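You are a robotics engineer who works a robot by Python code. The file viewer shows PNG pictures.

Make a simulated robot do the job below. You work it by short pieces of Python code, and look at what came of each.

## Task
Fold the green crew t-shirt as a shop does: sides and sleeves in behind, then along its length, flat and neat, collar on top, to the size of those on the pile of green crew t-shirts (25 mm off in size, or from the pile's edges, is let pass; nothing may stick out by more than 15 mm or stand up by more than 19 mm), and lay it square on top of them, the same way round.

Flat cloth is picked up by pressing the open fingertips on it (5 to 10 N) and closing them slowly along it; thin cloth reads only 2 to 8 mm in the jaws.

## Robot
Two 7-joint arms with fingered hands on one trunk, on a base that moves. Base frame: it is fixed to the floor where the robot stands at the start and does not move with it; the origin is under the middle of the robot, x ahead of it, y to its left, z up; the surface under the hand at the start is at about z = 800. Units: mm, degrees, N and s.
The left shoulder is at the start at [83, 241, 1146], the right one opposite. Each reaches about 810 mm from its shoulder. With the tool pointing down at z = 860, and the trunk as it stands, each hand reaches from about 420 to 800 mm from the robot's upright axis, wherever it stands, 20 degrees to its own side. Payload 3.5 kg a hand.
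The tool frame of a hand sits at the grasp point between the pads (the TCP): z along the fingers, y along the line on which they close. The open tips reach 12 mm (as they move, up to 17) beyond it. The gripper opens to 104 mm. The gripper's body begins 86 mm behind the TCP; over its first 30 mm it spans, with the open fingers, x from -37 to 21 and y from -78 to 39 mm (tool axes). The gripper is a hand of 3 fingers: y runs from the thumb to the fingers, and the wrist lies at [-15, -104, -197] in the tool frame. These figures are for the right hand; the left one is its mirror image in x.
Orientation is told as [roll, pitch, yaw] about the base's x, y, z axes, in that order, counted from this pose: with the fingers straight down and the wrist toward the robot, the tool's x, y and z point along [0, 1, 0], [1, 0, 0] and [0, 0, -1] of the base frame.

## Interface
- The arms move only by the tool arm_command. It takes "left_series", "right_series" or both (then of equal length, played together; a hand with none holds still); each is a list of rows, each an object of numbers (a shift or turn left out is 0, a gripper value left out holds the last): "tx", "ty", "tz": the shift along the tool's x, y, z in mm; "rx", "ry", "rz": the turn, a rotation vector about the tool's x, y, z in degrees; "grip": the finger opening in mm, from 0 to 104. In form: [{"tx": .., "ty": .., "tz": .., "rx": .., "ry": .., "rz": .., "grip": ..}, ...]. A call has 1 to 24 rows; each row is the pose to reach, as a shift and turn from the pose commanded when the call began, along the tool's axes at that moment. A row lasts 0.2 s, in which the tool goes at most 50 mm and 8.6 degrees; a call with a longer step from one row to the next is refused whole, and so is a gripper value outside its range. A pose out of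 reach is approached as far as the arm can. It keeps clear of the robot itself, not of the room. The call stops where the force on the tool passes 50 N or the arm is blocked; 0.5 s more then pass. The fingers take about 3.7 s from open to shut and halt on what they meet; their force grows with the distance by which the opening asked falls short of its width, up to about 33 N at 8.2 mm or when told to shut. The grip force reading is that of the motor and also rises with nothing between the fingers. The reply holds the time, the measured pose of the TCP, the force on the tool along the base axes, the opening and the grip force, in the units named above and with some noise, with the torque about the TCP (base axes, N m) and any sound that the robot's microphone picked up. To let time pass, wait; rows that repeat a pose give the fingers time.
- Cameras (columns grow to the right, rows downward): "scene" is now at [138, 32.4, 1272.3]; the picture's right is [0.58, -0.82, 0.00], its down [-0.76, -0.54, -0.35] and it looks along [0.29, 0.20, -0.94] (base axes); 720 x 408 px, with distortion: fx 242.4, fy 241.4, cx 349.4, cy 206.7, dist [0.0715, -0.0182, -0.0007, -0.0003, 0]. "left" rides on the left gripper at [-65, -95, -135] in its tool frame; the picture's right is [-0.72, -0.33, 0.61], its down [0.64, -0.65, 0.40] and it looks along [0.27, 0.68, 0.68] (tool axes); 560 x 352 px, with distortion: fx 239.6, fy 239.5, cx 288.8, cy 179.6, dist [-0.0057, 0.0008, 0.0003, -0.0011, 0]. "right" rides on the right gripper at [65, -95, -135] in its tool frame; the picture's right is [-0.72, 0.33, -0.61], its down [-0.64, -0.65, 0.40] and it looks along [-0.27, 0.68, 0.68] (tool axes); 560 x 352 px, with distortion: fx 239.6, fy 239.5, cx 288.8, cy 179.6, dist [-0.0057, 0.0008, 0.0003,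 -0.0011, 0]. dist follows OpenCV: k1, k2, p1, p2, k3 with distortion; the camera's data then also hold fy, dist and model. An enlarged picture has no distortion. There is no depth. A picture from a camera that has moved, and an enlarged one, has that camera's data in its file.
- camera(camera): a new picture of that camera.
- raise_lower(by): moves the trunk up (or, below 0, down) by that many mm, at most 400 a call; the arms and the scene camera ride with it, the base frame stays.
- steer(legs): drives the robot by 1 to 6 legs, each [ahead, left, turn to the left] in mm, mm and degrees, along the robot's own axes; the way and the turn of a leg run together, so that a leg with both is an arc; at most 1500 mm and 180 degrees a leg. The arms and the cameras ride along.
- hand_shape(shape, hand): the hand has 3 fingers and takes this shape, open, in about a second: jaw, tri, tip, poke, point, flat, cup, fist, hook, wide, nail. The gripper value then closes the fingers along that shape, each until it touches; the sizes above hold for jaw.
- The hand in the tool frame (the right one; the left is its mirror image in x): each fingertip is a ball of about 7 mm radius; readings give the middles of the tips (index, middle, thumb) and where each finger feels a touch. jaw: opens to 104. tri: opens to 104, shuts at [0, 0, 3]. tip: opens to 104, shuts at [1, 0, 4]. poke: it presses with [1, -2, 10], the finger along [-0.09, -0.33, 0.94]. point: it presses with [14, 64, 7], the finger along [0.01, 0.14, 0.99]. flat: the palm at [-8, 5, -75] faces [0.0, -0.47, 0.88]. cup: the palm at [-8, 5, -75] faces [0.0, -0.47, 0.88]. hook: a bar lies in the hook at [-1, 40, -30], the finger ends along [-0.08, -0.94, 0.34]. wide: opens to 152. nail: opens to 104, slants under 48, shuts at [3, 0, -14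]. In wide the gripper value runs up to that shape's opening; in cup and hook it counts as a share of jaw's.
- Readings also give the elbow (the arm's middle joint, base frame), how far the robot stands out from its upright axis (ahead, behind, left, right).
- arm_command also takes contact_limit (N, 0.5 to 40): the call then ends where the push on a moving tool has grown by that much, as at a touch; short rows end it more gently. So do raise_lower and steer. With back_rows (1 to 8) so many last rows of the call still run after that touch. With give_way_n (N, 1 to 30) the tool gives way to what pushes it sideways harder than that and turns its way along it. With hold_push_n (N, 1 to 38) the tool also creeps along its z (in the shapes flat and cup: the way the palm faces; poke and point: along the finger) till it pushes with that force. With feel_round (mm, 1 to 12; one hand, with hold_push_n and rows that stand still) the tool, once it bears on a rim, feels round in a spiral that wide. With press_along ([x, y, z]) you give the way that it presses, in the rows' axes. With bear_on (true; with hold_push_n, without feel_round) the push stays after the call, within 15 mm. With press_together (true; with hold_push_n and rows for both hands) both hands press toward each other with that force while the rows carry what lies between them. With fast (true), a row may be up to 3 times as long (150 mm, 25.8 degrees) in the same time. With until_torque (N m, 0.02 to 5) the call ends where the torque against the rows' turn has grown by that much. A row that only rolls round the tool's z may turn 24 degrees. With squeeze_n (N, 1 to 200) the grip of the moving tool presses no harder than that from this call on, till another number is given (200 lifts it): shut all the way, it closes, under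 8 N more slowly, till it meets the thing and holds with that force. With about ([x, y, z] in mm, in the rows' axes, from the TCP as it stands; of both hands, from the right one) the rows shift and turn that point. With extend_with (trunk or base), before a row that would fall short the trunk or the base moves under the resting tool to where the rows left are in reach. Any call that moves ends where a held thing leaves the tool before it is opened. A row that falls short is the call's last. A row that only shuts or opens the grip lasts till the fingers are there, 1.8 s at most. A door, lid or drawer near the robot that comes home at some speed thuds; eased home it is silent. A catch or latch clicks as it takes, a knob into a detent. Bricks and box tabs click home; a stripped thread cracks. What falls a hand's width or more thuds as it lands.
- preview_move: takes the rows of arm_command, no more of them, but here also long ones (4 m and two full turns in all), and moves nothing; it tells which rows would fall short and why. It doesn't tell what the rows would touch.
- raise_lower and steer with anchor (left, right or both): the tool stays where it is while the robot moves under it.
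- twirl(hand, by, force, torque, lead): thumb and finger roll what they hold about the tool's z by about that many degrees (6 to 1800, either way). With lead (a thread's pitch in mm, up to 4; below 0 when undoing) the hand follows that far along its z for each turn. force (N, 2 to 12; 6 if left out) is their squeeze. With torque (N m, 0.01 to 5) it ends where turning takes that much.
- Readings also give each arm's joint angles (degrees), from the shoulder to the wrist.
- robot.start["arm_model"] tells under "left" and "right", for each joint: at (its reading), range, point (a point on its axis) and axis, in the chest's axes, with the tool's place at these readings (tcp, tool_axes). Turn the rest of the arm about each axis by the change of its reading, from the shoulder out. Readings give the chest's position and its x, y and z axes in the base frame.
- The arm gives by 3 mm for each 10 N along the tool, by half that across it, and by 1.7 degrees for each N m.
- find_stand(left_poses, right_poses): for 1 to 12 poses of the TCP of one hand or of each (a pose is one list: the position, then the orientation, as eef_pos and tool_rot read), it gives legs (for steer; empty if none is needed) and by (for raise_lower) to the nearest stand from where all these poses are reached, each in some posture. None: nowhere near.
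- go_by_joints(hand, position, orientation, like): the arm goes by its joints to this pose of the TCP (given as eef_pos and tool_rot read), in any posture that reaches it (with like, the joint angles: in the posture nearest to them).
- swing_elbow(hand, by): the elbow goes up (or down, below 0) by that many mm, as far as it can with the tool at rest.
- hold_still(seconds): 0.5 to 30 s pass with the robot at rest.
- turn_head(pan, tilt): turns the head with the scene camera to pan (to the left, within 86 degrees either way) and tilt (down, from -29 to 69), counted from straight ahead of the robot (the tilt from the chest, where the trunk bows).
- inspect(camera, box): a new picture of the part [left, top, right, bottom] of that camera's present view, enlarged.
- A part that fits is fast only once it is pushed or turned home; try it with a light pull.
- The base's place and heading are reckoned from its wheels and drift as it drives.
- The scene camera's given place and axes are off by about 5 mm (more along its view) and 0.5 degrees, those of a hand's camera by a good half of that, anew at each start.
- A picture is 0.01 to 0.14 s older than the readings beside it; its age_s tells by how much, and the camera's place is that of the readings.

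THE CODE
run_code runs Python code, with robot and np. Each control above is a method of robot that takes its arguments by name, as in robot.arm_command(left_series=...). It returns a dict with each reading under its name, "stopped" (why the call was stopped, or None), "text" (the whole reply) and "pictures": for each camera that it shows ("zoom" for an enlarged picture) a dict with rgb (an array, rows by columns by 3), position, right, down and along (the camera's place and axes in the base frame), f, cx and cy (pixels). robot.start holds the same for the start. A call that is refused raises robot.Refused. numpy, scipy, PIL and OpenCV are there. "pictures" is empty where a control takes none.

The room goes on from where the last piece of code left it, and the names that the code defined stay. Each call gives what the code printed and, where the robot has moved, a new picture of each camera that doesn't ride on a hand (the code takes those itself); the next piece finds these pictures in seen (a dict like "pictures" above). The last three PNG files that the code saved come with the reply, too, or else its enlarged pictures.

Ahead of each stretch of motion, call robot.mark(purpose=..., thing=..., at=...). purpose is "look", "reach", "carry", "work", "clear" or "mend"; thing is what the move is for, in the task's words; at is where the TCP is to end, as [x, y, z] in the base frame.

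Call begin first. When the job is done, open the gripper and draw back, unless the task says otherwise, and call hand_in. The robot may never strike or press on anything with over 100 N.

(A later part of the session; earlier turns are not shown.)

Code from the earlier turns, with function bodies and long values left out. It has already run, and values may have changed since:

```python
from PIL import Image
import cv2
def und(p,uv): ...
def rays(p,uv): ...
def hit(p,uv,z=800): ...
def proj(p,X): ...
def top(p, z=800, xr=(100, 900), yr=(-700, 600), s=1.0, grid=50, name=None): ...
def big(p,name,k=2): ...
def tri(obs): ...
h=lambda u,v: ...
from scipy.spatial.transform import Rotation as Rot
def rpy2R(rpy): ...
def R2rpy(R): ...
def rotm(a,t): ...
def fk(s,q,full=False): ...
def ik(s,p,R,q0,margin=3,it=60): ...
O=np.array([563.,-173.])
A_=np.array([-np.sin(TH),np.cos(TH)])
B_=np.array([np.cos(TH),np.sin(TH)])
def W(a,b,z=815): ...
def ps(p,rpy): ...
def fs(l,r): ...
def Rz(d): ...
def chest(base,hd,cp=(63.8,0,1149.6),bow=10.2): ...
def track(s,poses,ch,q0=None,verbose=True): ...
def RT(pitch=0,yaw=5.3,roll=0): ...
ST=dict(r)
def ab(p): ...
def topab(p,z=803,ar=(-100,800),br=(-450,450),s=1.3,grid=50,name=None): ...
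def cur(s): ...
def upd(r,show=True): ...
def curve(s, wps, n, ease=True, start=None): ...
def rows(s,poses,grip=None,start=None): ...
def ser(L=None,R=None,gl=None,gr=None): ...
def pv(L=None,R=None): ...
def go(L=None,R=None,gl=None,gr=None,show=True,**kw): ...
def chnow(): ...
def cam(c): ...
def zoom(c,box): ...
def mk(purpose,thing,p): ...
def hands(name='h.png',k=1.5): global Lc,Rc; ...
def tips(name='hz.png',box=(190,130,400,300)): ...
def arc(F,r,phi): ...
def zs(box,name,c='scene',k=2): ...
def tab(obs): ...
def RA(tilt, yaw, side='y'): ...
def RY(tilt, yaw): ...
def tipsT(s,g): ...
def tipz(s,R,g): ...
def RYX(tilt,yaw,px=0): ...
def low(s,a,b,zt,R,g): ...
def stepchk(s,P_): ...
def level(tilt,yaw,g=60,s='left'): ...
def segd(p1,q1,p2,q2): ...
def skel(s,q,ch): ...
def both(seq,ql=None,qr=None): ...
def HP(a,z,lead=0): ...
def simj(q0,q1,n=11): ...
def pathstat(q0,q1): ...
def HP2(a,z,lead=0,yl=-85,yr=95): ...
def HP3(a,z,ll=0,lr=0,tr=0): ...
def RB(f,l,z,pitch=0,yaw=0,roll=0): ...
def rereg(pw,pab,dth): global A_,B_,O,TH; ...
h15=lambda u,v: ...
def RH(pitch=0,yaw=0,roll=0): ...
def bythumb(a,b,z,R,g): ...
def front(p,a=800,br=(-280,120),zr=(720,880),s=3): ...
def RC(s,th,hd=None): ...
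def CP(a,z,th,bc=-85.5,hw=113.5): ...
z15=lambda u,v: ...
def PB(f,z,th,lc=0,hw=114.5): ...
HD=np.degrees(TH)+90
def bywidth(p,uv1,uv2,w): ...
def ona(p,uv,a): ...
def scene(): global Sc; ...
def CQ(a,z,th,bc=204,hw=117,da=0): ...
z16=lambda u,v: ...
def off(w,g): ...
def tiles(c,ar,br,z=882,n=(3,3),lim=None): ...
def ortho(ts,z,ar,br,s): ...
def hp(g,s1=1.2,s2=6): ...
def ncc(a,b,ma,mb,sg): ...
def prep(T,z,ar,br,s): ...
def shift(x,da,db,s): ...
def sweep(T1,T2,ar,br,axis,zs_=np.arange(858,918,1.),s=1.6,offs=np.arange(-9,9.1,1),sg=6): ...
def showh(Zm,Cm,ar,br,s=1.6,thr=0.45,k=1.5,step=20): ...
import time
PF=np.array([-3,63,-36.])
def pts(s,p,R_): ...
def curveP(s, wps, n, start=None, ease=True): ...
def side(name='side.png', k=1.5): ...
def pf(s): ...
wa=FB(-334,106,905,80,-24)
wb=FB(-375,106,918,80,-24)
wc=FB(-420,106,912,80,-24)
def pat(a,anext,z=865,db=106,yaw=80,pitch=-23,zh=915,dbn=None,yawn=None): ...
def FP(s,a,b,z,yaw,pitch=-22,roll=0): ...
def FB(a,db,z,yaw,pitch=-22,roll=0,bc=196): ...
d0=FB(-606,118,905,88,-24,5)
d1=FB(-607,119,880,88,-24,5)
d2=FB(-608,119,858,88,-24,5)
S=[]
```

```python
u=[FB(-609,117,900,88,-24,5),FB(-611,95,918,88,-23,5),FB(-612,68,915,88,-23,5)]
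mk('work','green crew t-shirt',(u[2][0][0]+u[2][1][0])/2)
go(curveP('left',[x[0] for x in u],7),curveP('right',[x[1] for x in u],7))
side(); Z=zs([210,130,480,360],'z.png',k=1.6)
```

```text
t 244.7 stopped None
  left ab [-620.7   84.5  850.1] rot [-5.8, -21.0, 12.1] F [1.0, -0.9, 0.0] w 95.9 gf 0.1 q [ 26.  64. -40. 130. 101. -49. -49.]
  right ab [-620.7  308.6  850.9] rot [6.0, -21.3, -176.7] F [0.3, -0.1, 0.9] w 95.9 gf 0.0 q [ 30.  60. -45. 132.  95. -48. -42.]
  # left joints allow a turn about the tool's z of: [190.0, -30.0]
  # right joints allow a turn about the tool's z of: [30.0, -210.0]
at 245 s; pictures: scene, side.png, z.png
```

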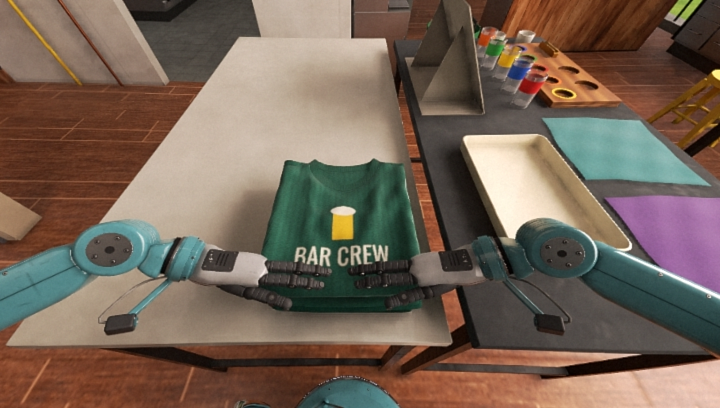

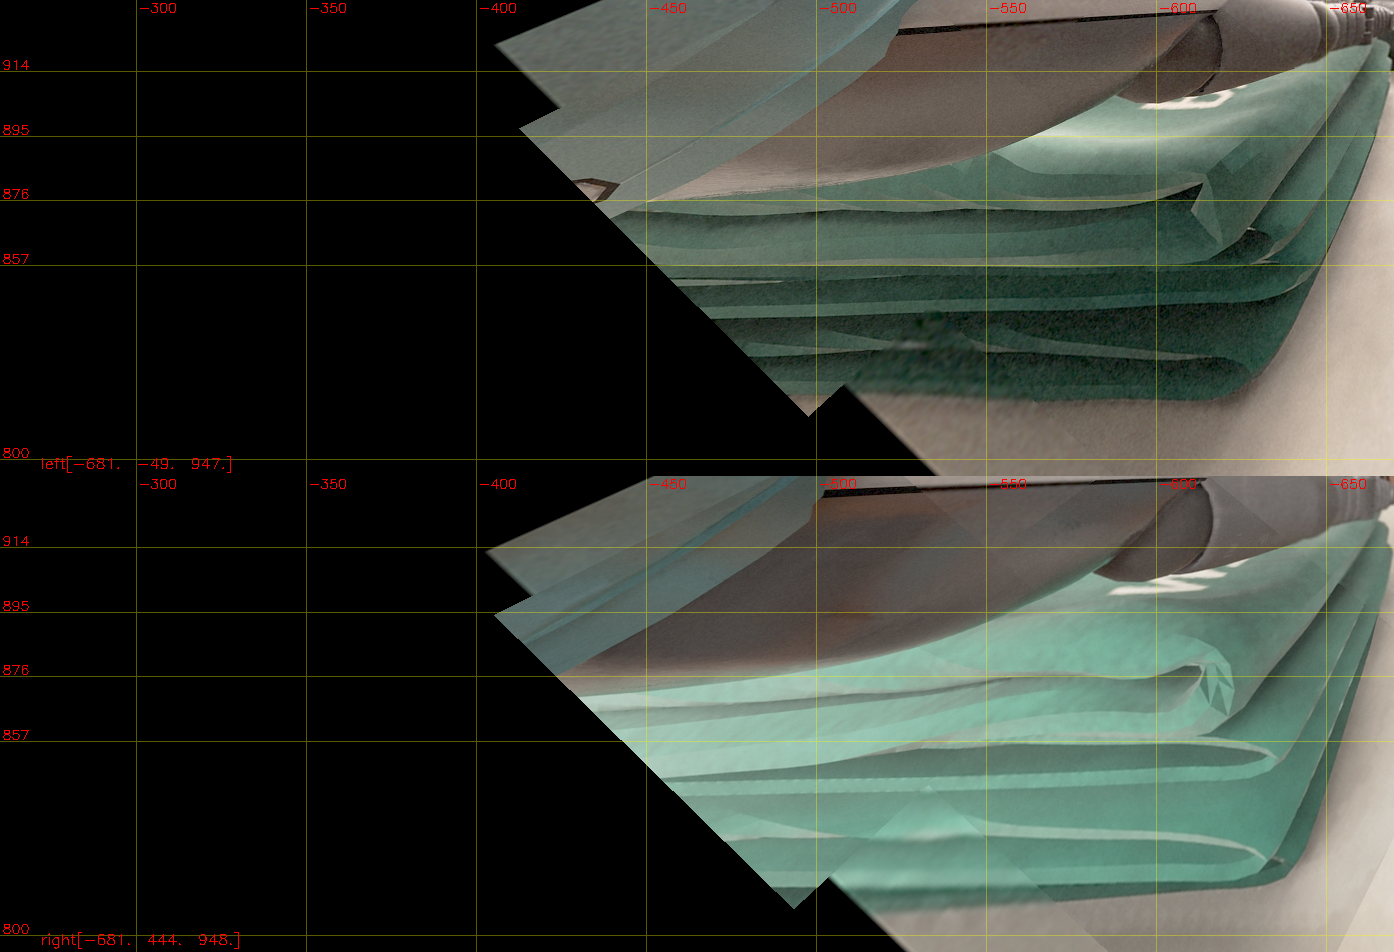

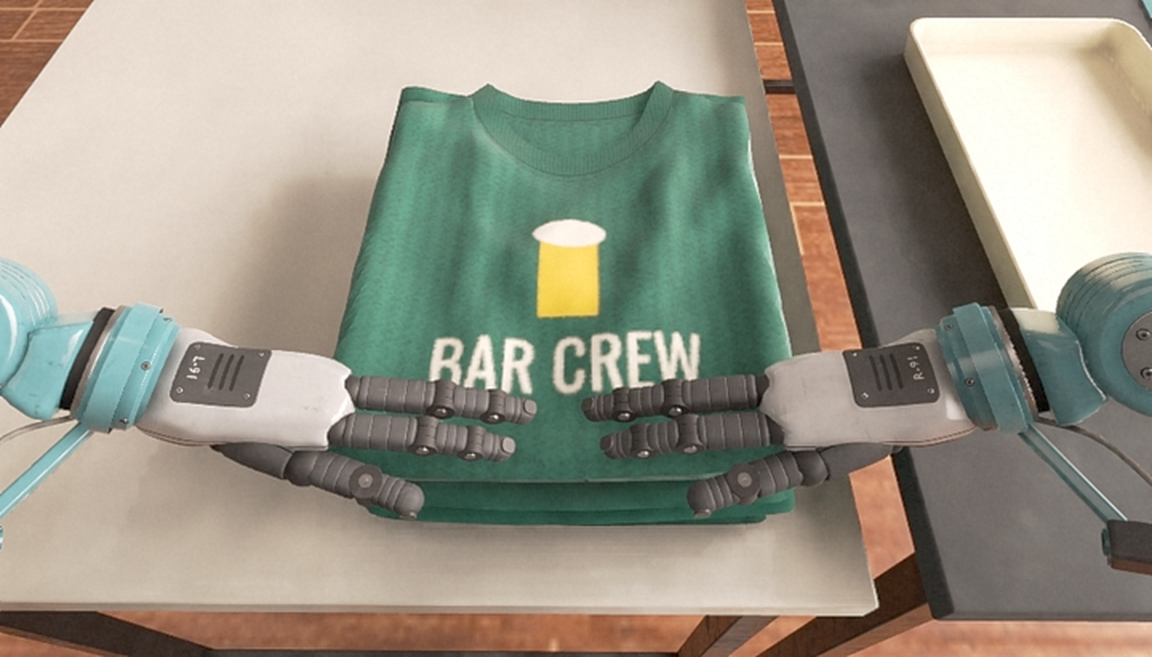

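```python
d1=FB(-612,66,880,88,-21,5); d2=FB(-612,66,860,88,-21,5)
S=[]
for i,s in enumerate(('left','right')):
    c=curveP(s,[d1[i]],3,ease=False); c+=curveP(s,[d2[i]],4,start=d1[i],ease=False); c+=[d2[i]]*2; S.append(c)
mk('work','green crew t-shirt',(d2[0][0]+d2[1][0])/2)
r=go(*S)
for s in('left','right'):
    p,R_=cur(s); print(pf(s),ab(p+np.array(ST[s+'_fingertips'])@R_.T).round().tolist())
Z=zs([210,130,480,360],'z.png',k=1.6)
# candidate pose for drawing back, from which both hand cameras see the whole top
for cand in [FB(-610,190,960,88,-5,5),FB(-600,200,980,85,0,0),FB(-600,220,1000,80,5,0),FB(-620,230,960,80,-10,0)]:
    both([(chnow(),*cand)])
    for i,(s,sg) in enumerate((('left',1),('right',-1))):
        p,R_=cand[i]; pc=dict(cam(s)); cp=p+R_@np.array([-65*sg,-95,-135]); p0,R0_=cur(s); D=R_@R0_.T
        pc.update(position=cp,right=D@np.array(pc['right']),down=D@np.array(pc['down']),along=D@np.array(pc['along']))
        print('   cam',ab(cp).round(),proj(pc,np.array([W(a,b,885) for a in(-290,-635) for b in(50,340)])).round().astype(int).tolist())
```

```text
t 247.0 stopped None
  left ab [-622.1   85.8  808.3] rot [-5.0, -22.1, 11.2] F [2.9, -1.2, 8.8] w 95.9 gf 0.1 q [ 22.  60. -42. 125. 101. -47. -58.]
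  right ab [-621.8  305.8  807.6] rot [5.1, -22.1, -176.4] F [-1.1, 0.2, 8.4] w 0.0 gf 0.1 q [ 26.  57. -47. 126.  94. -44. -51.]
  # left joints allow a turn about the tool's z of: [220.0, -50.0]
  # right joints allow a turn about the tool's z of: [50.0, -230.0]
[-613.3  130.3  865. ] [[-627.0, 166.0, 870.0], [-604.0, 176.0, 869.0], [-657.0, 121.0, 877.0]]
[-612.4  261.4  864.3] [[-626.0, 226.0, 870.0], [-602.0, 215.0, 869.0], [-656.0, 270.0, 875.0]]
[-619.  -53.  919.] L 0 [ 29  90 -28 130 122 -61 -58] R 0 [ 36  85 -32 133 116 -61 -49] gap 481 elb [-821. -332. 1139.] [-804.  749. 1117.]
   cam [-676. -158. 1050.] [[113, 300], [150, 176], [300, 159], [260, 77]]
   cam [-676.  550. 1050.] [[427, 176], [463, 298], [317, 77], [277, 159]]
[-608.  -66.  944.] L 0 [ 33  95 -26 133 120 -60 -53] R 0 [ 40  88 -30 137 113 -62 -43] gap 481 elb [-831. -332. 1167.] [-811.  751. 1136.]
   cam [-682. -155. 1079.] [[152, 278], [166, 162], [316, 147], [267, 57]]
   cam [-682.  547. 1079.] [[411, 162], [425, 277], [311, 57], [263, 146]]
[-614.  -88.  970.] L 0 [ 34 103 -23 135 123 -60 -49] R 0 [ 43  94 -27 138 115 -65 -37] gap 481 elb [-848. -327. 1207.] [-826.  752. 1164.]
   cam [-693. -159. 1112.] [[163, 247], [169, 138], [318, 137], [272, 37]]
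   cam [-693.  551. 1112.] [[408, 137], [415, 246], [306, 37], [260, 136]]
[-633.  -88.  914.] L 0 [ 27 112 -44 132 150 -40 -93] R 0 [ 29 109 -44 136 142 -37 -83] gap 481 elb [-858. -318. 1242.] [-851.  741. 1229.]
   cam [-717. -192. 1030.] [[154, 257], [190, 159], [301, 143], [285, 66]]
   cam [-717.  584. 1030.] [[388, 159], [423, 256], [293, 66], [277, 142]]
at 248 s; pictures: scene, z.png
```

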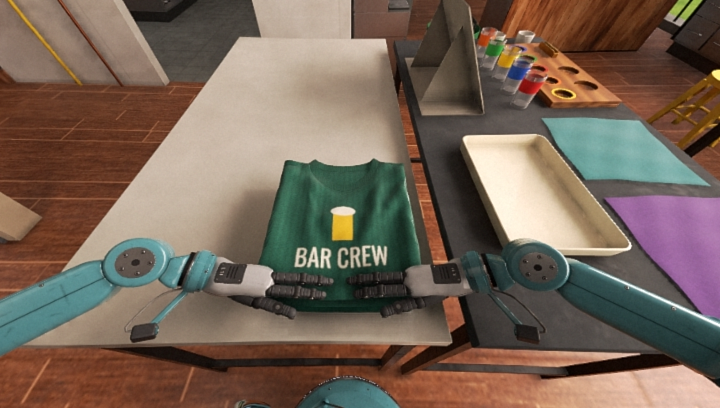

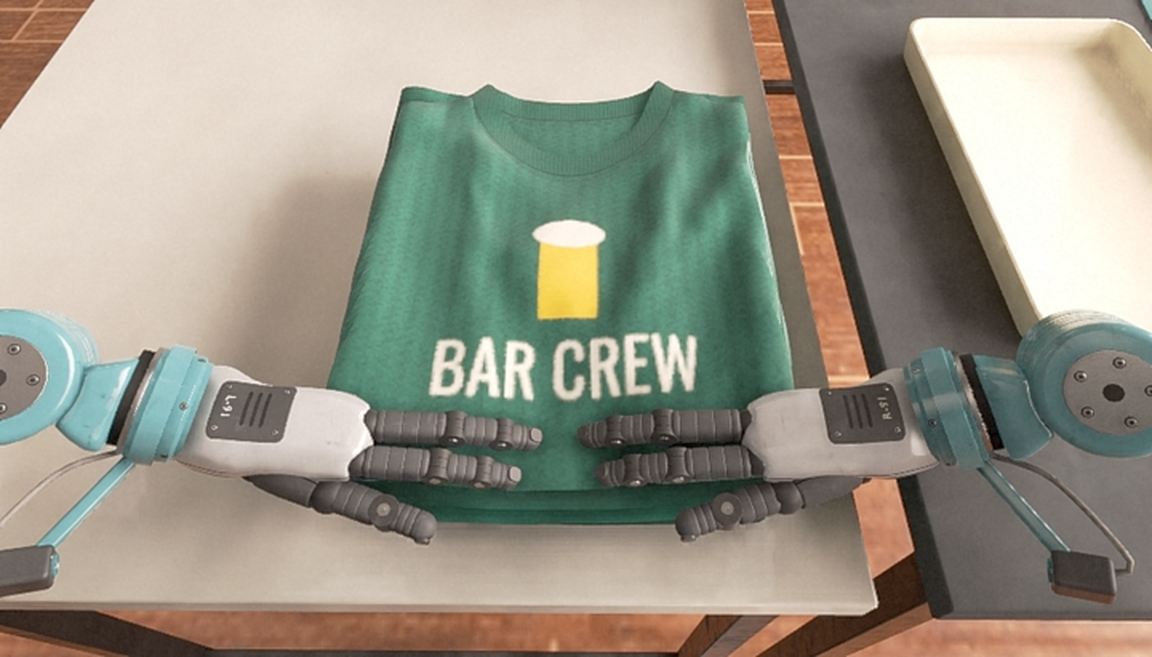

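```python
pc0=cam('left'); p0,R0_=cur('left')
mask=np.zeros((352,560),np.uint8); cv2.fillPoly(mask,[np.array([(0,170),(60,150),(200,118),(270,95),(292,103),(258,178),(222,230),(195,245),(105,340),(100,352),(0,352)])],1)
G=np.array([W(a,b,883) for a in np.linspace(-290,-635,9) for b in np.linspace(50,340,8)])
res=[]
for a in (-300,-350,-400,-450,-500):
  for db in (170,210,250):
    for z in (960,1000,1040):
      for yaw in (30,45,60,75):
        for pitch in (-15,0,15):
            p,R_=FP('left',a,196-db,z,yaw,pitch); D=R_@R0_.T; pc=dict(pc0); cp=p+R_@np.array([-65,-95,-135.])
            pc.update(position=cp,right=D@np.array(pc0['right']),down=D@np.array(pc0['down']),along=D@np.array(pc0['along']))
            uv=proj(pc,G).round().astype(int); ok=(uv[:,0]>5)&(uv[:,0]<555)&(uv[:,1]>5)&(uv[:,1]<347)
            ok[ok]=mask[uv[ok,1],uv[ok,0]]==0
            res.append((ok.mean().round(2),a,db,z,yaw,pitch,ab(cp).round().tolist()))
res.sort(key=lambda x:-x[0])
for x in res[:25]: print(x)
```

```text
(np.float64(1.0), -400, 250, 1040, 75, -15, [-512.0, -209.0, 1095.0])
(np.float64(1.0), -450, 170, 1040, 75, -15, [-562.0, -129.0, 1095.0])
(np.float64(1.0), -450, 210, 1040, 75, -15, [-562.0, -169.0, 1095.0])
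(np.float64(1.0), -500, 170, 1040, 45, -15, [-674.0, -52.0, 1095.0])
(np.float64(1.0), -500, 170, 1040, 60, -15, [-648.0, -94.0, 1095.0])
(np.float64(1.0), -500, 210, 1040, 60, -15, [-648.0, -134.0, 1095.0])
(np.float64(1.0), -500, 250, 1040, 60, -15, [-648.0, -174.0, 1095.0])
(np.float64(0.99), -400, 210, 1040, 75, -15, [-512.0, -169.0, 1095.0])
(np.float64(0.99), -450, 210, 1040, 60, -15, [-598.0, -134.0, 1095.0])
(np.float64(0.99), -450, 250, 1040, 60, -15, [-598.0, -174.0, 1095.0])
(np.float64(0.99), -450, 250, 1040, 75, -15, [-562.0, -209.0, 1095.0])
(np.float64(0.99), -500, 210, 1040, 45, -15, [-674.0, -92.0, 1095.0])
(np.float64(0.97), -400, 170, 1040, 75, -15, [-512.0, -129.0, 1095.0])
(np.float64(0.97), -450, 170, 1040, 60, -15, [-598.0, -94.0, 1095.0])
(np.float64(0.97), -500, 170, 1000, 45, -15, [-674.0, -52.0, 1055.0])
(np.float64(0.97), -500, 170, 1040, 75, -15, [-612.0, -129.0, 1095.0])
(np.float64(0.96), -450, 170, 1000, 60, -15, [-598.0, -94.0, 1055.0])
(np.float64(0.96), -500, 250, 1040, 45, -15, [-674.0, -132.0, 1095.0])
(np.float64(0.94), -450, 210, 1000, 60, -15, [-598.0, -134.0, 1055.0])
(np.float64(0.94), -500, 210, 1000, 45, -15, [-674.0, -92.0, 1055.0])
(np.float64(0.94), -500, 210, 1040, 75, -15, [-612.0, -169.0, 1095.0])
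(np.float64(0.92), -400, 170, 1000, 75, -15, [-512.0, -129.0, 1055.0])
(np.float64(0.92), -450, 170, 1000, 75, -15, [-562.0, -129.0, 1055.0])
(np.float64(0.92), -450, 170, 1040, 45, 0, [-610.0, -38.0, 1139.0])
(np.float64(0.92), -450, 250, 1000, 60, -15, [-598.0, -174.0, 1055.0])
at 251 s; pictures: none, as the robot has not moved
```

```python
u=[FB(-610,68,915,88,-21,5),FB(-560,115,985,80,-18,2),FB(-450,185,1040,70,-15,0)]
both([(chnow(),*x) for x in u])
L=curveP('left',[x[0] for x in u],12);R=curveP('right',[x[1] for x in u],12)
print(stepchk('left',L),stepchk('right',R))
o=robot.preview_move(**ser(L,R)); print(o['text'].split('\n')[0])
if o['text'].startswith('every row'):
    mk('clear','green crew t-shirt',(u[2][0][0]+u[2][1][0])/2)
    go(L,R)
    hands(); Z=zs([210,130,480,360],'z.png',k=1.6)
    Image.fromarray(topab(Z,882,(-690,-260),(10,380),1.8)).save('t.png')
```

```text
[-619.   82.  859.] L 0 [ 27  64 -39 131 102 -49 -48] R 0 [ 31  60 -44 133  95 -48 -41] gap 227 elb [-785. -295. 1010.] [-766.  702.  997.]
[-573.   34.  931.] L 0 [ 34  73 -30 132 110 -52 -42] R 0 [ 39  69 -35 134 103 -51 -33] gap 324 elb [-787. -316. 1064.] [-766.  726. 1049.]
[-470.  -36.  989.] L 0 [ 51  67 -28 112 110 -67 -38] R 0 [ 54  66 -32 115 107 -65 -33] gap 465 elb [-745. -304. 1064.] [-732.  718. 1062.]
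(np.float64(31.208389985207894), np.float64(2.7043310305939405)) (np.float64(31.376999385028224), np.float64(2.7094699338763917))
every row is in reach
t 256.6 stopped None
  left ab [-469.5  -34.9  987.3] rot [-0.3, -14.0, 27.8] F [0.9, -0.8, 0.2] w 0.0 gf 0.1 q [ 52.  66. -28. 112. 108. -69. -36.]
  right ab [-469.1  425.3  988.2] rot [-0.3, -14.0, 168.0] F [-0.3, 0.2, 0.3] w 95.9 gf 0.0 q [ 54.  64. -31. 115. 104. -67. -31.]
  # left joints allow a turn about the tool's z of: [160.0, -180.0]
  # right joints allow a turn about the tool's z of: [170.0, -160.0]
at 257 s; pictures: scene, h.png, z.png, t.png
```

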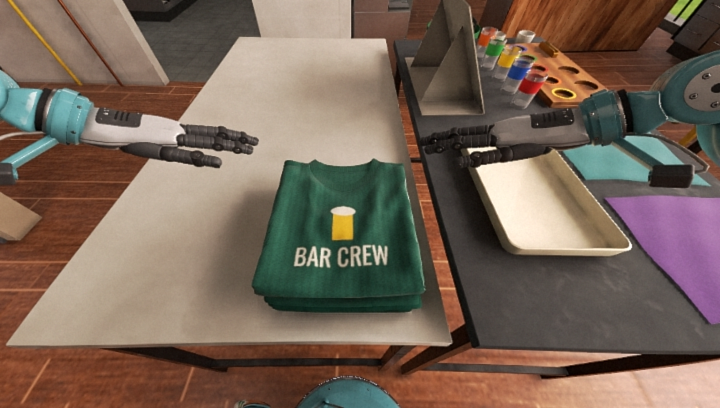

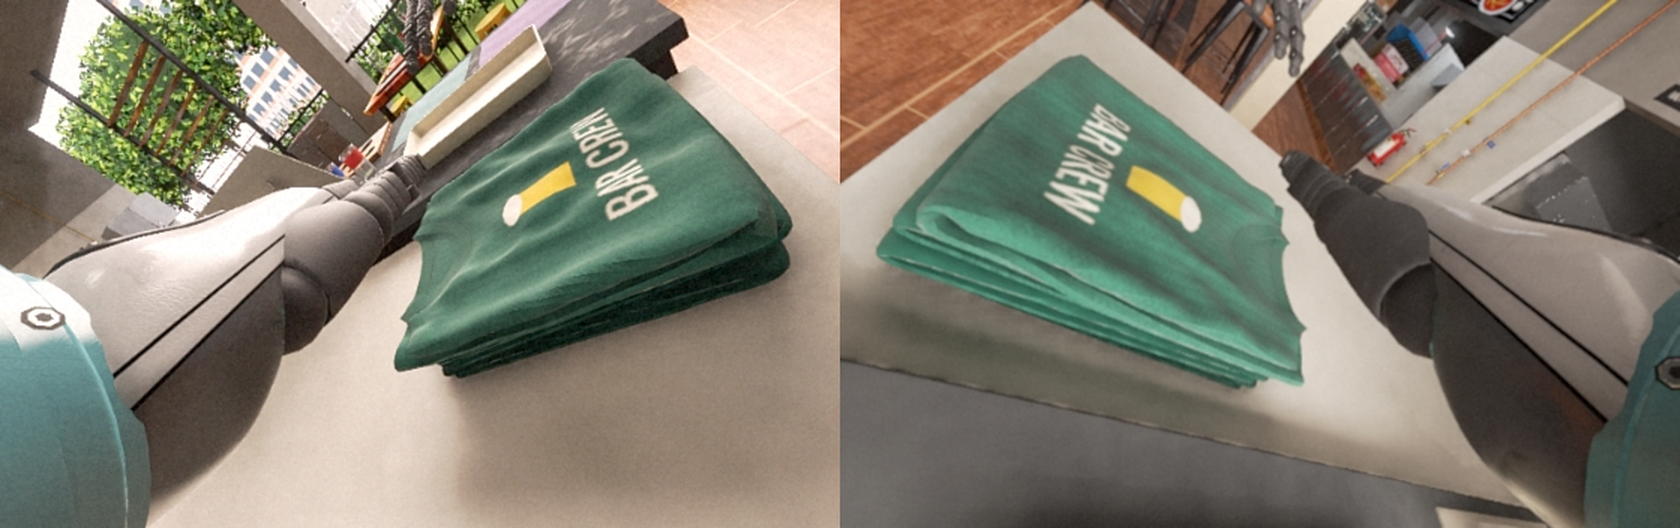

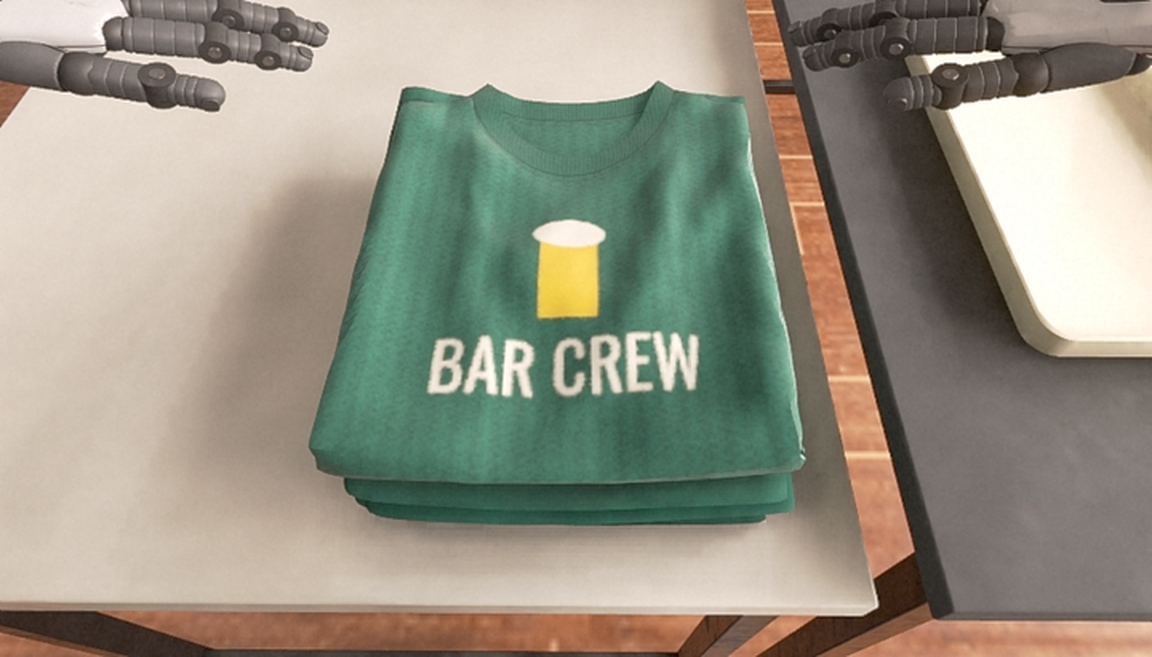

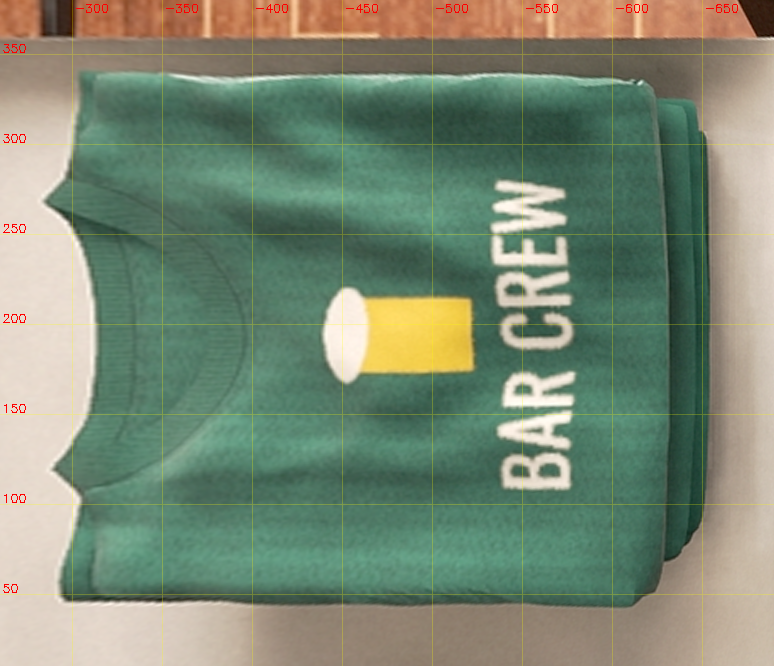

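```python
AR=(-650,-270);BR=(30,360)
TL=tiles('left',AR,BR,n=(4,4));TR=tiles('right',AR,BR,n=(4,4));TS=tiles('scene',AR,BR,n=(4,3))
print(ab(TL[0]['position']).round(),ab(TR[0]['position']).round(),ab(TS[0]['position']).round())
t0=time.time(); s_=1.3; zs_=np.arange(860,906,1.)
IL,IR,IS=[[prep(T,z,AR,BR,s_) for z in zs_] for T in (TL,TR,TS)]
def sw(I1,I2,axis,offs,sg=6):
    sc=[];mx=[];zz=[]
    for o in offs:
        da,db=o*axis[0],o*axis[1]
        C=np.array([ncc(i1[0],shift(i2[0],da,db,s_),i1[1],shift(i2[1],da,db,s_)>0.5,sg*s_) for i1,i2 in zip(I1,I2)])
        mx.append(C.max(0)); zz.append(zs_[C.argmax(0)]); sc.append(np.mean(np.clip(mx[-1],0,1)**3))
    k=int(np.argmax(sc)); sel=slice(max(k-2,0),k+3); mx=np.array(mx[sel]); zz=np.array(zz[sel]); j=mx.argmax(0)
    print('offset',offs[k],np.round(np.array(sc)*100,1))
    return np.take_along_axis(zz,j[None],0)[0],mx.max(0)
H1=sw(IL,IR,(1,0),np.arange(-3,9.1,1)); H2=sw(IS,IL,(1,0),np.arange(-6,8.1,1)); H3=sw(IS,IR,(1,0),np.arange(-6,10.1,1))
print(time.time()-t0)
Image.fromarray(np.hstack([showh(*H_,AR,BR,s=s_,thr=0.4,k=1.25) for H_ in (H1,H2,H3)])).save('t.png')
side()
```

```text
[-572. -129. 1095.] [-573.  521. 1095.] [-761.  209. 1292.]
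offset 4.0 [1.4 1.5 1.5 1.5 1.8 2.  2.8 4.6 4.2 2.2 1.6 1.5 1.4]
offset 4.0 [1.8 1.9 1.9 2.  2.3 2.8 3.3 3.8 4.  4.3 4.9 4.5 2.8 2.1 2.1]
offset 9.0 [2.2 2.3 2.3 2.2 2.2 2.2 2.2 2.5 2.8 2.7 2.7 2.7 3.  4.3 9.2 9.7 5.2]
83.60764336585999
at 257 s; pictures: t.png, side.png
```

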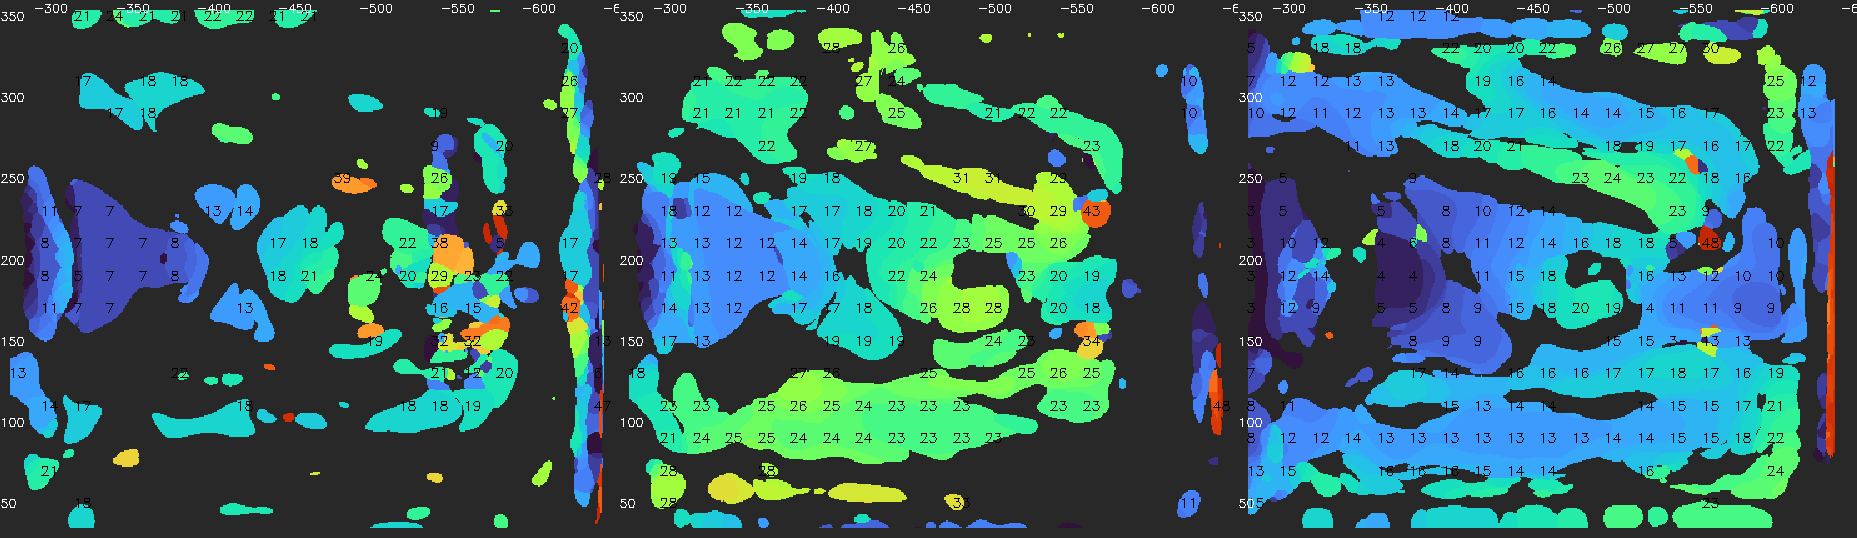

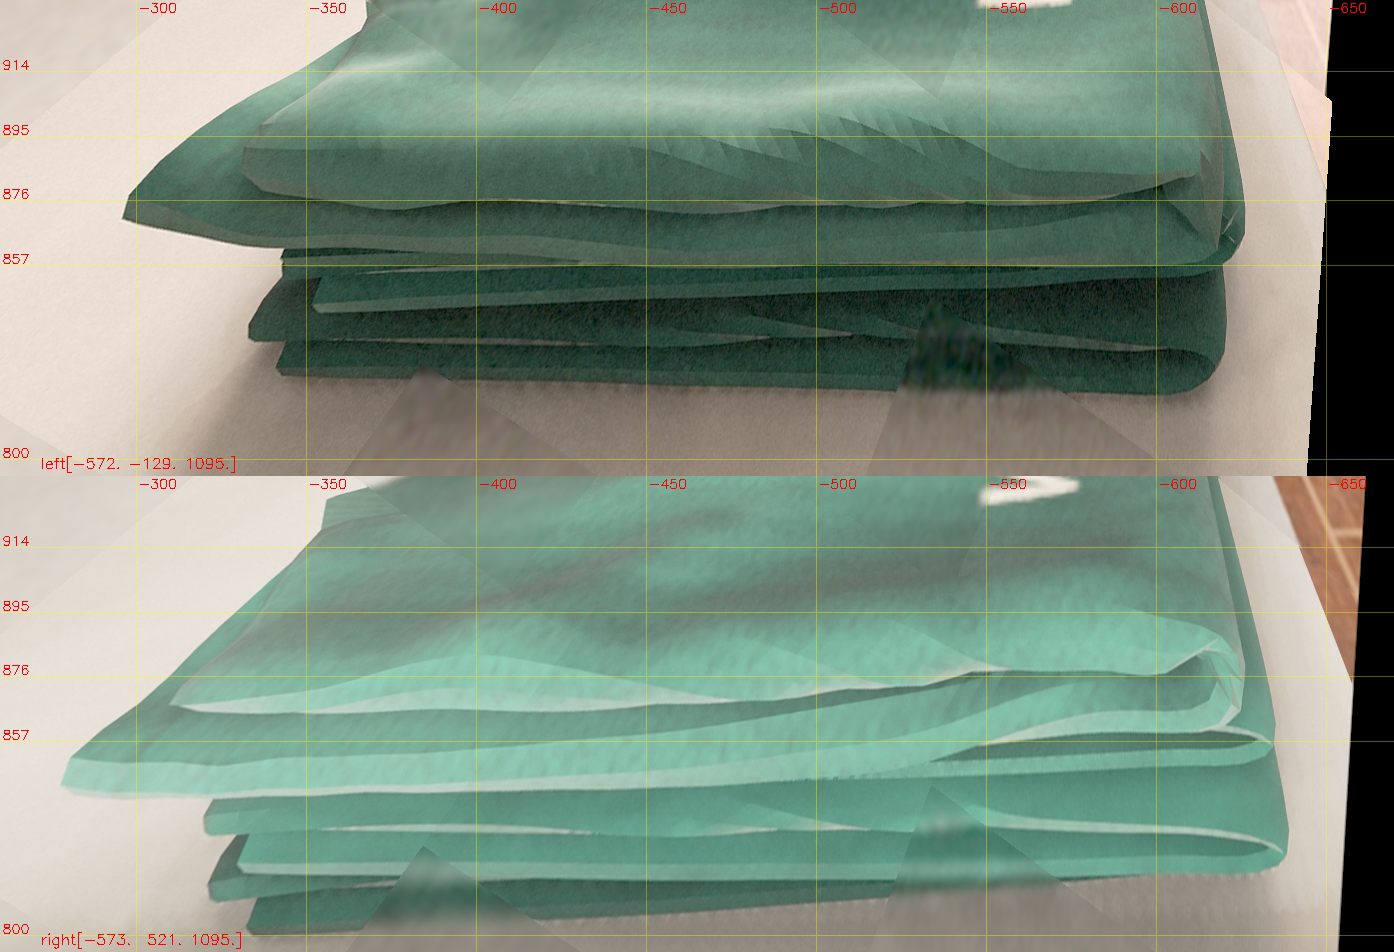

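```python
def far(name='far.png'):
    out=[]
    for c,bb in(('left',334),('right',56)):
        T=tiles(c,(-660,-270),(bb,bb+1),z=880,n=(3,1))
        s=3.6; as_=np.arange(-270,-660,-1/s); zz=np.arange(915,845,-1/s/1.5); Aa,Zz=np.meshgrid(as_,zz)
        Pw=np.stack([O[0]+Aa*A_[0]+bb*B_[0],O[1]+Aa*A_[1]+bb*B_[1],Zz],-1).reshape(-1,3)
        p=cam(c); uv=proj(p,Pw).reshape(Aa.shape+(2,)).astype(np.float32)
        im=cv2.remap(p['rgb'],uv[...,0],uv[...,1],cv2.INTER_CUBIC)
        for p in T:
            d=Pw-np.array(p['position']); k_=d@np.array(p['along'])
            u=(p['cx']+p['f']*(d@np.array(p['right']))/k_).reshape(Aa.shape).astype(np.float32); v=(p['cy']+p['f']*(d@np.array(p['down']))/k_).reshape(Aa.shape).astype(np.float32)
            m=(u>1)&(v>1)&(u<p['rgb'].shape[1]-2)&(v<p['rgb'].shape[0]-2)
            im[m]=cv2.remap(p['rgb'],u,v,cv2.INTER_CUBIC)[m]
        im=np.ascontiguousarray((255*(im/255.)**0.6).astype(np.uint8)); ov=im.copy()
        for z in range(857,915,10): cv2.line(ov,(0,int((915-z)*s*1.5)),(im.shape[1],int((915-z)*s*1.5)),(255,255,0),1)
        for a in range(-650,-270,50): cv2.line(ov,(int((-270-a)*s),0),(int((-270-a)*s),im.shape[0]),(255,255,0),1)
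        im=cv2.addWeighted(ov,0.45,im,0.55,0)
        for z in range(857,915,10): cv2.putText(im,str(z-857),(2,int((915-z)*s*1.5)-2),0,0.5,(255,0,0),1)
        for a in range(-650,-270,50): cv2.putText(im,str(a),(int((-270-a)*s)+2,12),0,0.45,(255,0,0),1)
        out.append(im)
    Image.fromarray(np.vstack(out)).save(name)
far()
```

```text
at 257 s; pictures: far.png
```

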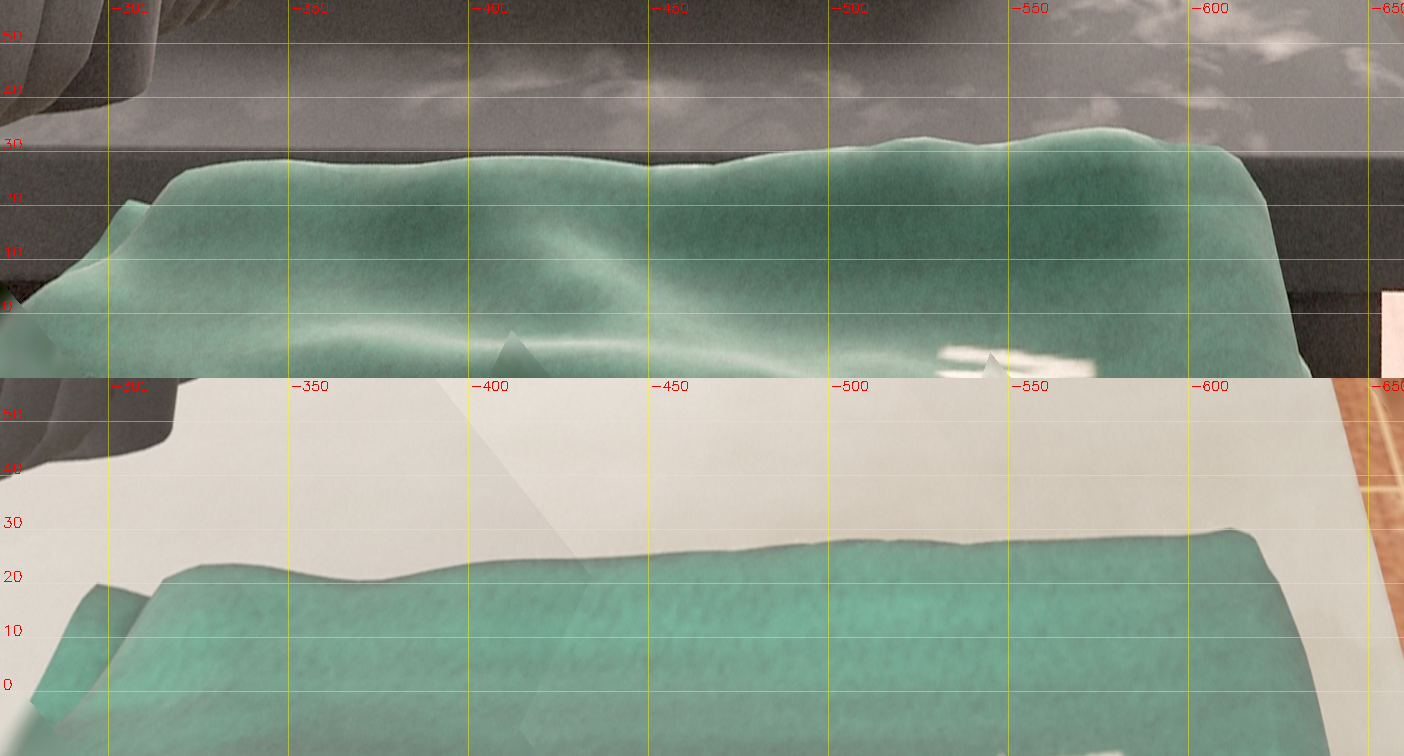

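```python
d00=FB(-520,135,955,82,-21,0,bc=197); d0=FB(-546,120,908,86,-24,0,bc=197); d1=FB(-548,120,880,86,-24,0,bc=197); d2=FB(-548,120,858,86,-24,0,bc=197)
both([(chnow(),*d) for d in (d00,d0,d2)])
S=[]
for i,s in enumerate(('left','right')):
    c=curveP(s,[d00[i],d0[i],d1[i]],10); c+=curveP(s,[d2[i]],4,start=d1[i],ease=False); c+=[d2[i]]*2; S.append(c)
print(stepchk('left',S[0]),pts('right',*d2[1]).round().tolist())
mk('work','green crew t-shirt',(d2[0][0]+d2[1][0])/2)
r=go(*S)
if not r.get('stopped'):
    u=[FB(-547,121,915,86,-24,0,bc=197),FB(-515,145,985,80,-20,0),FB(-450,185,1040,70,-15,0)]
    mk('clear','green crew t-shirt',(u[2][0][0]+u[2][1][0])/2)
    go(curveP('left',[x[0] for x in u],11),curveP('right',[x[1] for x in u],11))
    hands(); Z=zs([210,130,480,360],'z.png',k=1.6); far()
```

```text
[-529.   17.  899.] L 0 [ 32  65 -29 118 112 -57 -56] R 0 [ 35  64 -32 121 108 -55 -51] gap 360 elb [-775. -299. 1025.] [-761.  713. 1020.]
[-552.   34.  849.] L 0 [ 25  62 -31 116 113 -55 -67] R 0 [ 27  60 -35 119 109 -52 -62] gap 325 elb [-787. -290. 1000.] [-773.  704.  995.]
[-554.   34.  799.] L 0 [ 21  58 -33 110 111 -54 -74] R 0 [ 24  57 -37 113 108 -51 -70] gap 325 elb [-792. -278.  979.] [-780.  692.  975.]
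(np.float64(25.559411286220733), np.float64(2.8948501713786725)) [[-560.0, 281.0, 862.0], [-536.0, 272.0, 860.0], [-591.0, 323.0, 866.0], [-548.0, 386.0, 870.0], [-629.0, 496.0, 884.0], [-551.0, 535.0, 937.0]]
t 260.3 stopped None
  left ab [-552.7   35.1  805.9] rot [0.1, -25.8, 11.8] F [2.1, -1.3, 15.8] w 0.0 gf 0.0 q [ 21.  58. -32. 110. 114. -54. -76.]
  right ab [-554.3  358.9  806.3] rot [0.5, -25.8, -176.6] F [-1.0, 0.5, 16.1] w 0.0 gf 0.1 q [ 23.  57. -36. 112. 110. -51. -71.]
  # left joints allow a turn about the tool's z of: [160.0, -30.0]
  # right joints allow a turn about the tool's z of: [30.0, -160.0]
t 263.2 stopped None
  left ab [-470.6  -31.3  983.9] rot [0.8, -13.0, 27.6] F [0.8, -0.5, -0.3] w 0.0 gf 0.0 q [ 52.  66. -29. 113. 106. -68. -36.]
  right ab [-470.7  423.2  984.5] rot [-0.9, -13.1, 168.1] F [0.3, -0.3, 0.3] w 95.9 gf 0.1 q [ 54.  64. -32. 116. 103. -67. -30.]
  # left joints allow a turn about the tool's z of: [160.0, -170.0]
  # right joints allow a turn about the tool's z of: [170.0, -160.0]
at 263 s; pictures: scene, h.png, z.png, far.png
```

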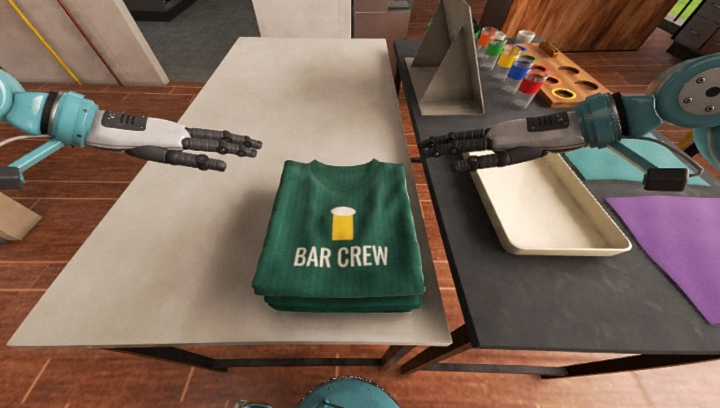

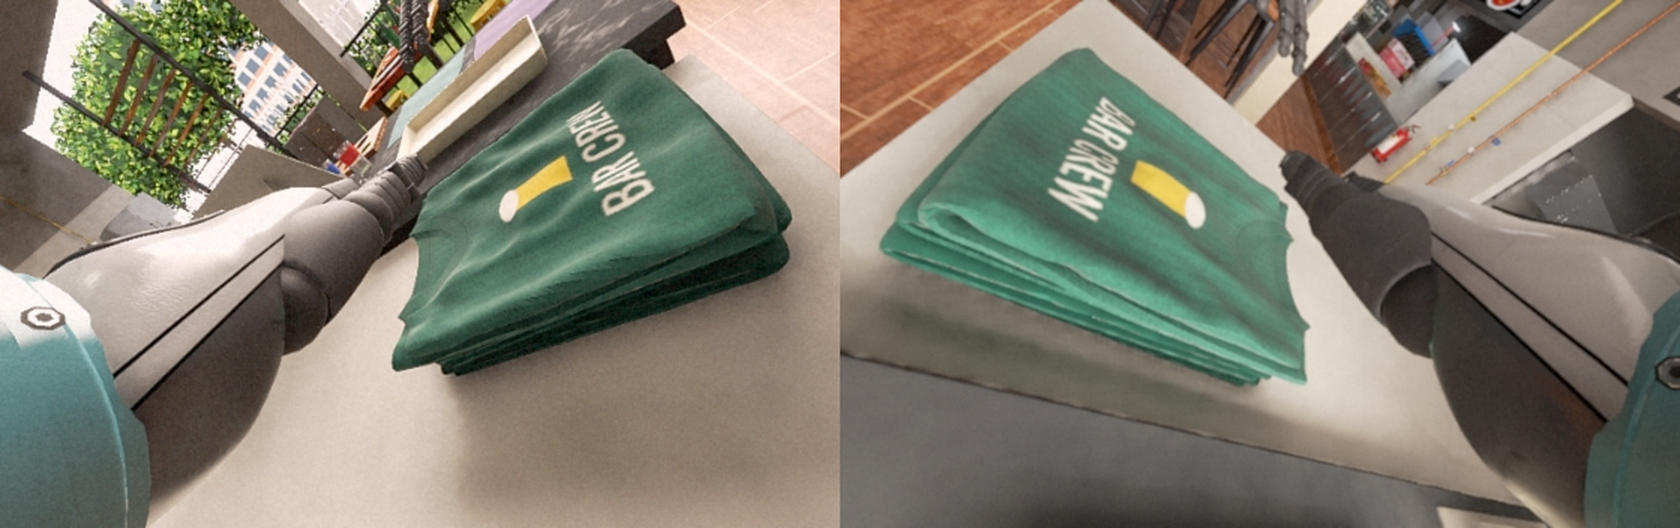

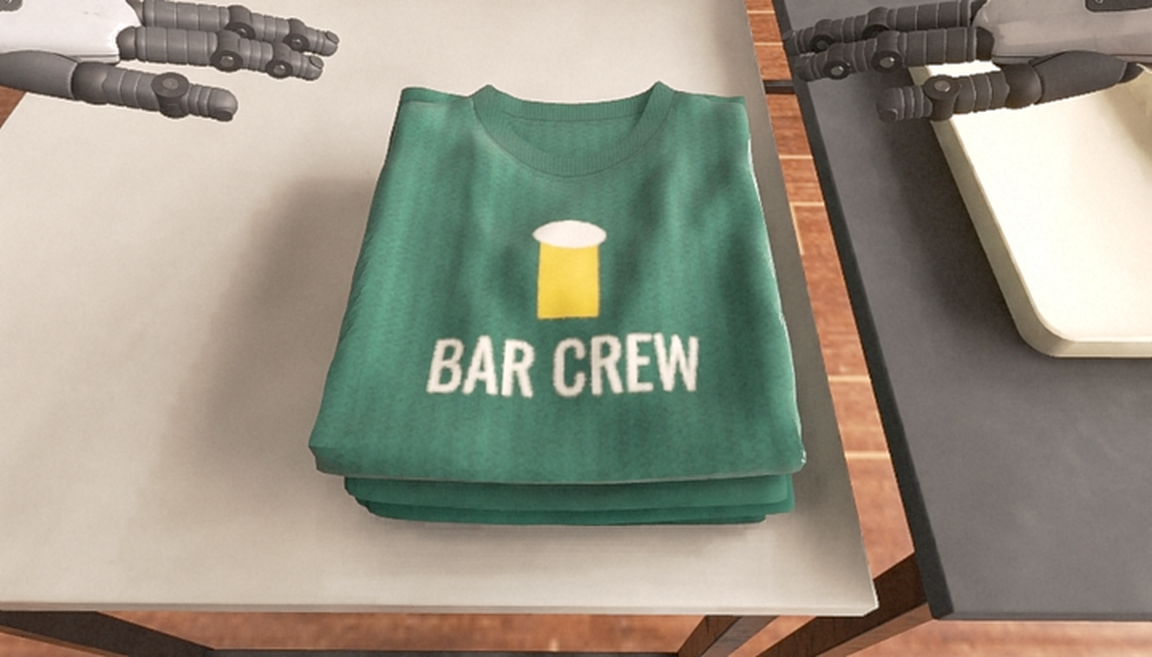

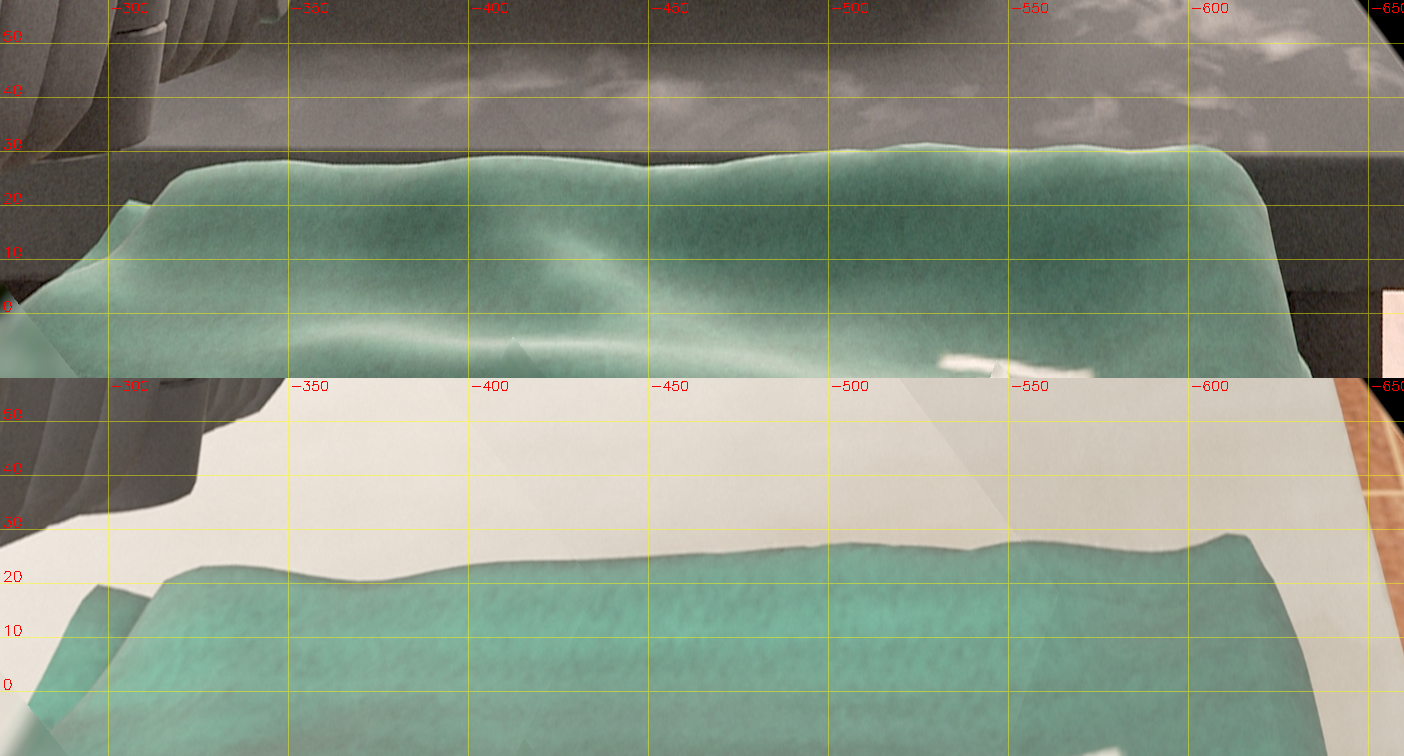

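```python
mk('clear','green crew t-shirt',(cur('left')[0]+cur('right')[0])/2)
for s in('left','right'):
    r=robot.hand_shape(shape='jaw',hand=s); upd(r,False)
upd(r)
Z=zs([210,130,480,360],'z.png',k=1.6); hands()
print('collar tips',ab(hit(Z,[z16(489,83),z16(659,81)],872)).round()[:,:2].tolist())
print('hem corners',ab(hit(Z,[z16(402,87),z16(746,97)],868)).round()[:,:2].tolist())
print('sides',ab(hit(Z,[z16(352,280),z16(775,280),z16(309,443),z16(805,455)],880)).round()[:,:2].tolist())
print('fold',ab(hit(Z,[z16(330,473),z16(550,483),z16(790,472)],870)).round()[:,:2].tolist())
print('pile end',ab(hit(Z,[z16(345,490),z16(550,508),z16(793,505)],846)).round()[:,:2].tolist())
```

```text
t 265.1 stopped None
  left ab [-470.7  -31.2  984. ] rot [0.9, -13.0, 27.6] F [1.1, -0.8, 0.1] w 98.0 gf 0.0 q [ 52.  66. -29. 113. 106. -68. -36.]
  right ab [-470.9  423.3  984.3] rot [-1.0, -13.1, 168.2] F [0.2, 0.2, 0.2] w 100.1 gf 0.0 q [ 54.  64. -32. 116. 103. -67. -30.]
collar tips [[-276.0, 119.0], [-273.0, 271.0]]
hem corners [[-277.0, 40.0], [-289.0, 347.0]]
sides [[-492.0, 44.0], [-490.0, 339.0], [-607.0, 42.0], [-613.0, 337.0]]
fold [[-622.0, 55.0], [-627.0, 186.0], [-620.0, 329.0]]
pile end [[-624.0, 58.0], [-635.0, 186.0], [-632.0, 334.0]]
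at 266 s; pictures: scene, z.png, h.png
```

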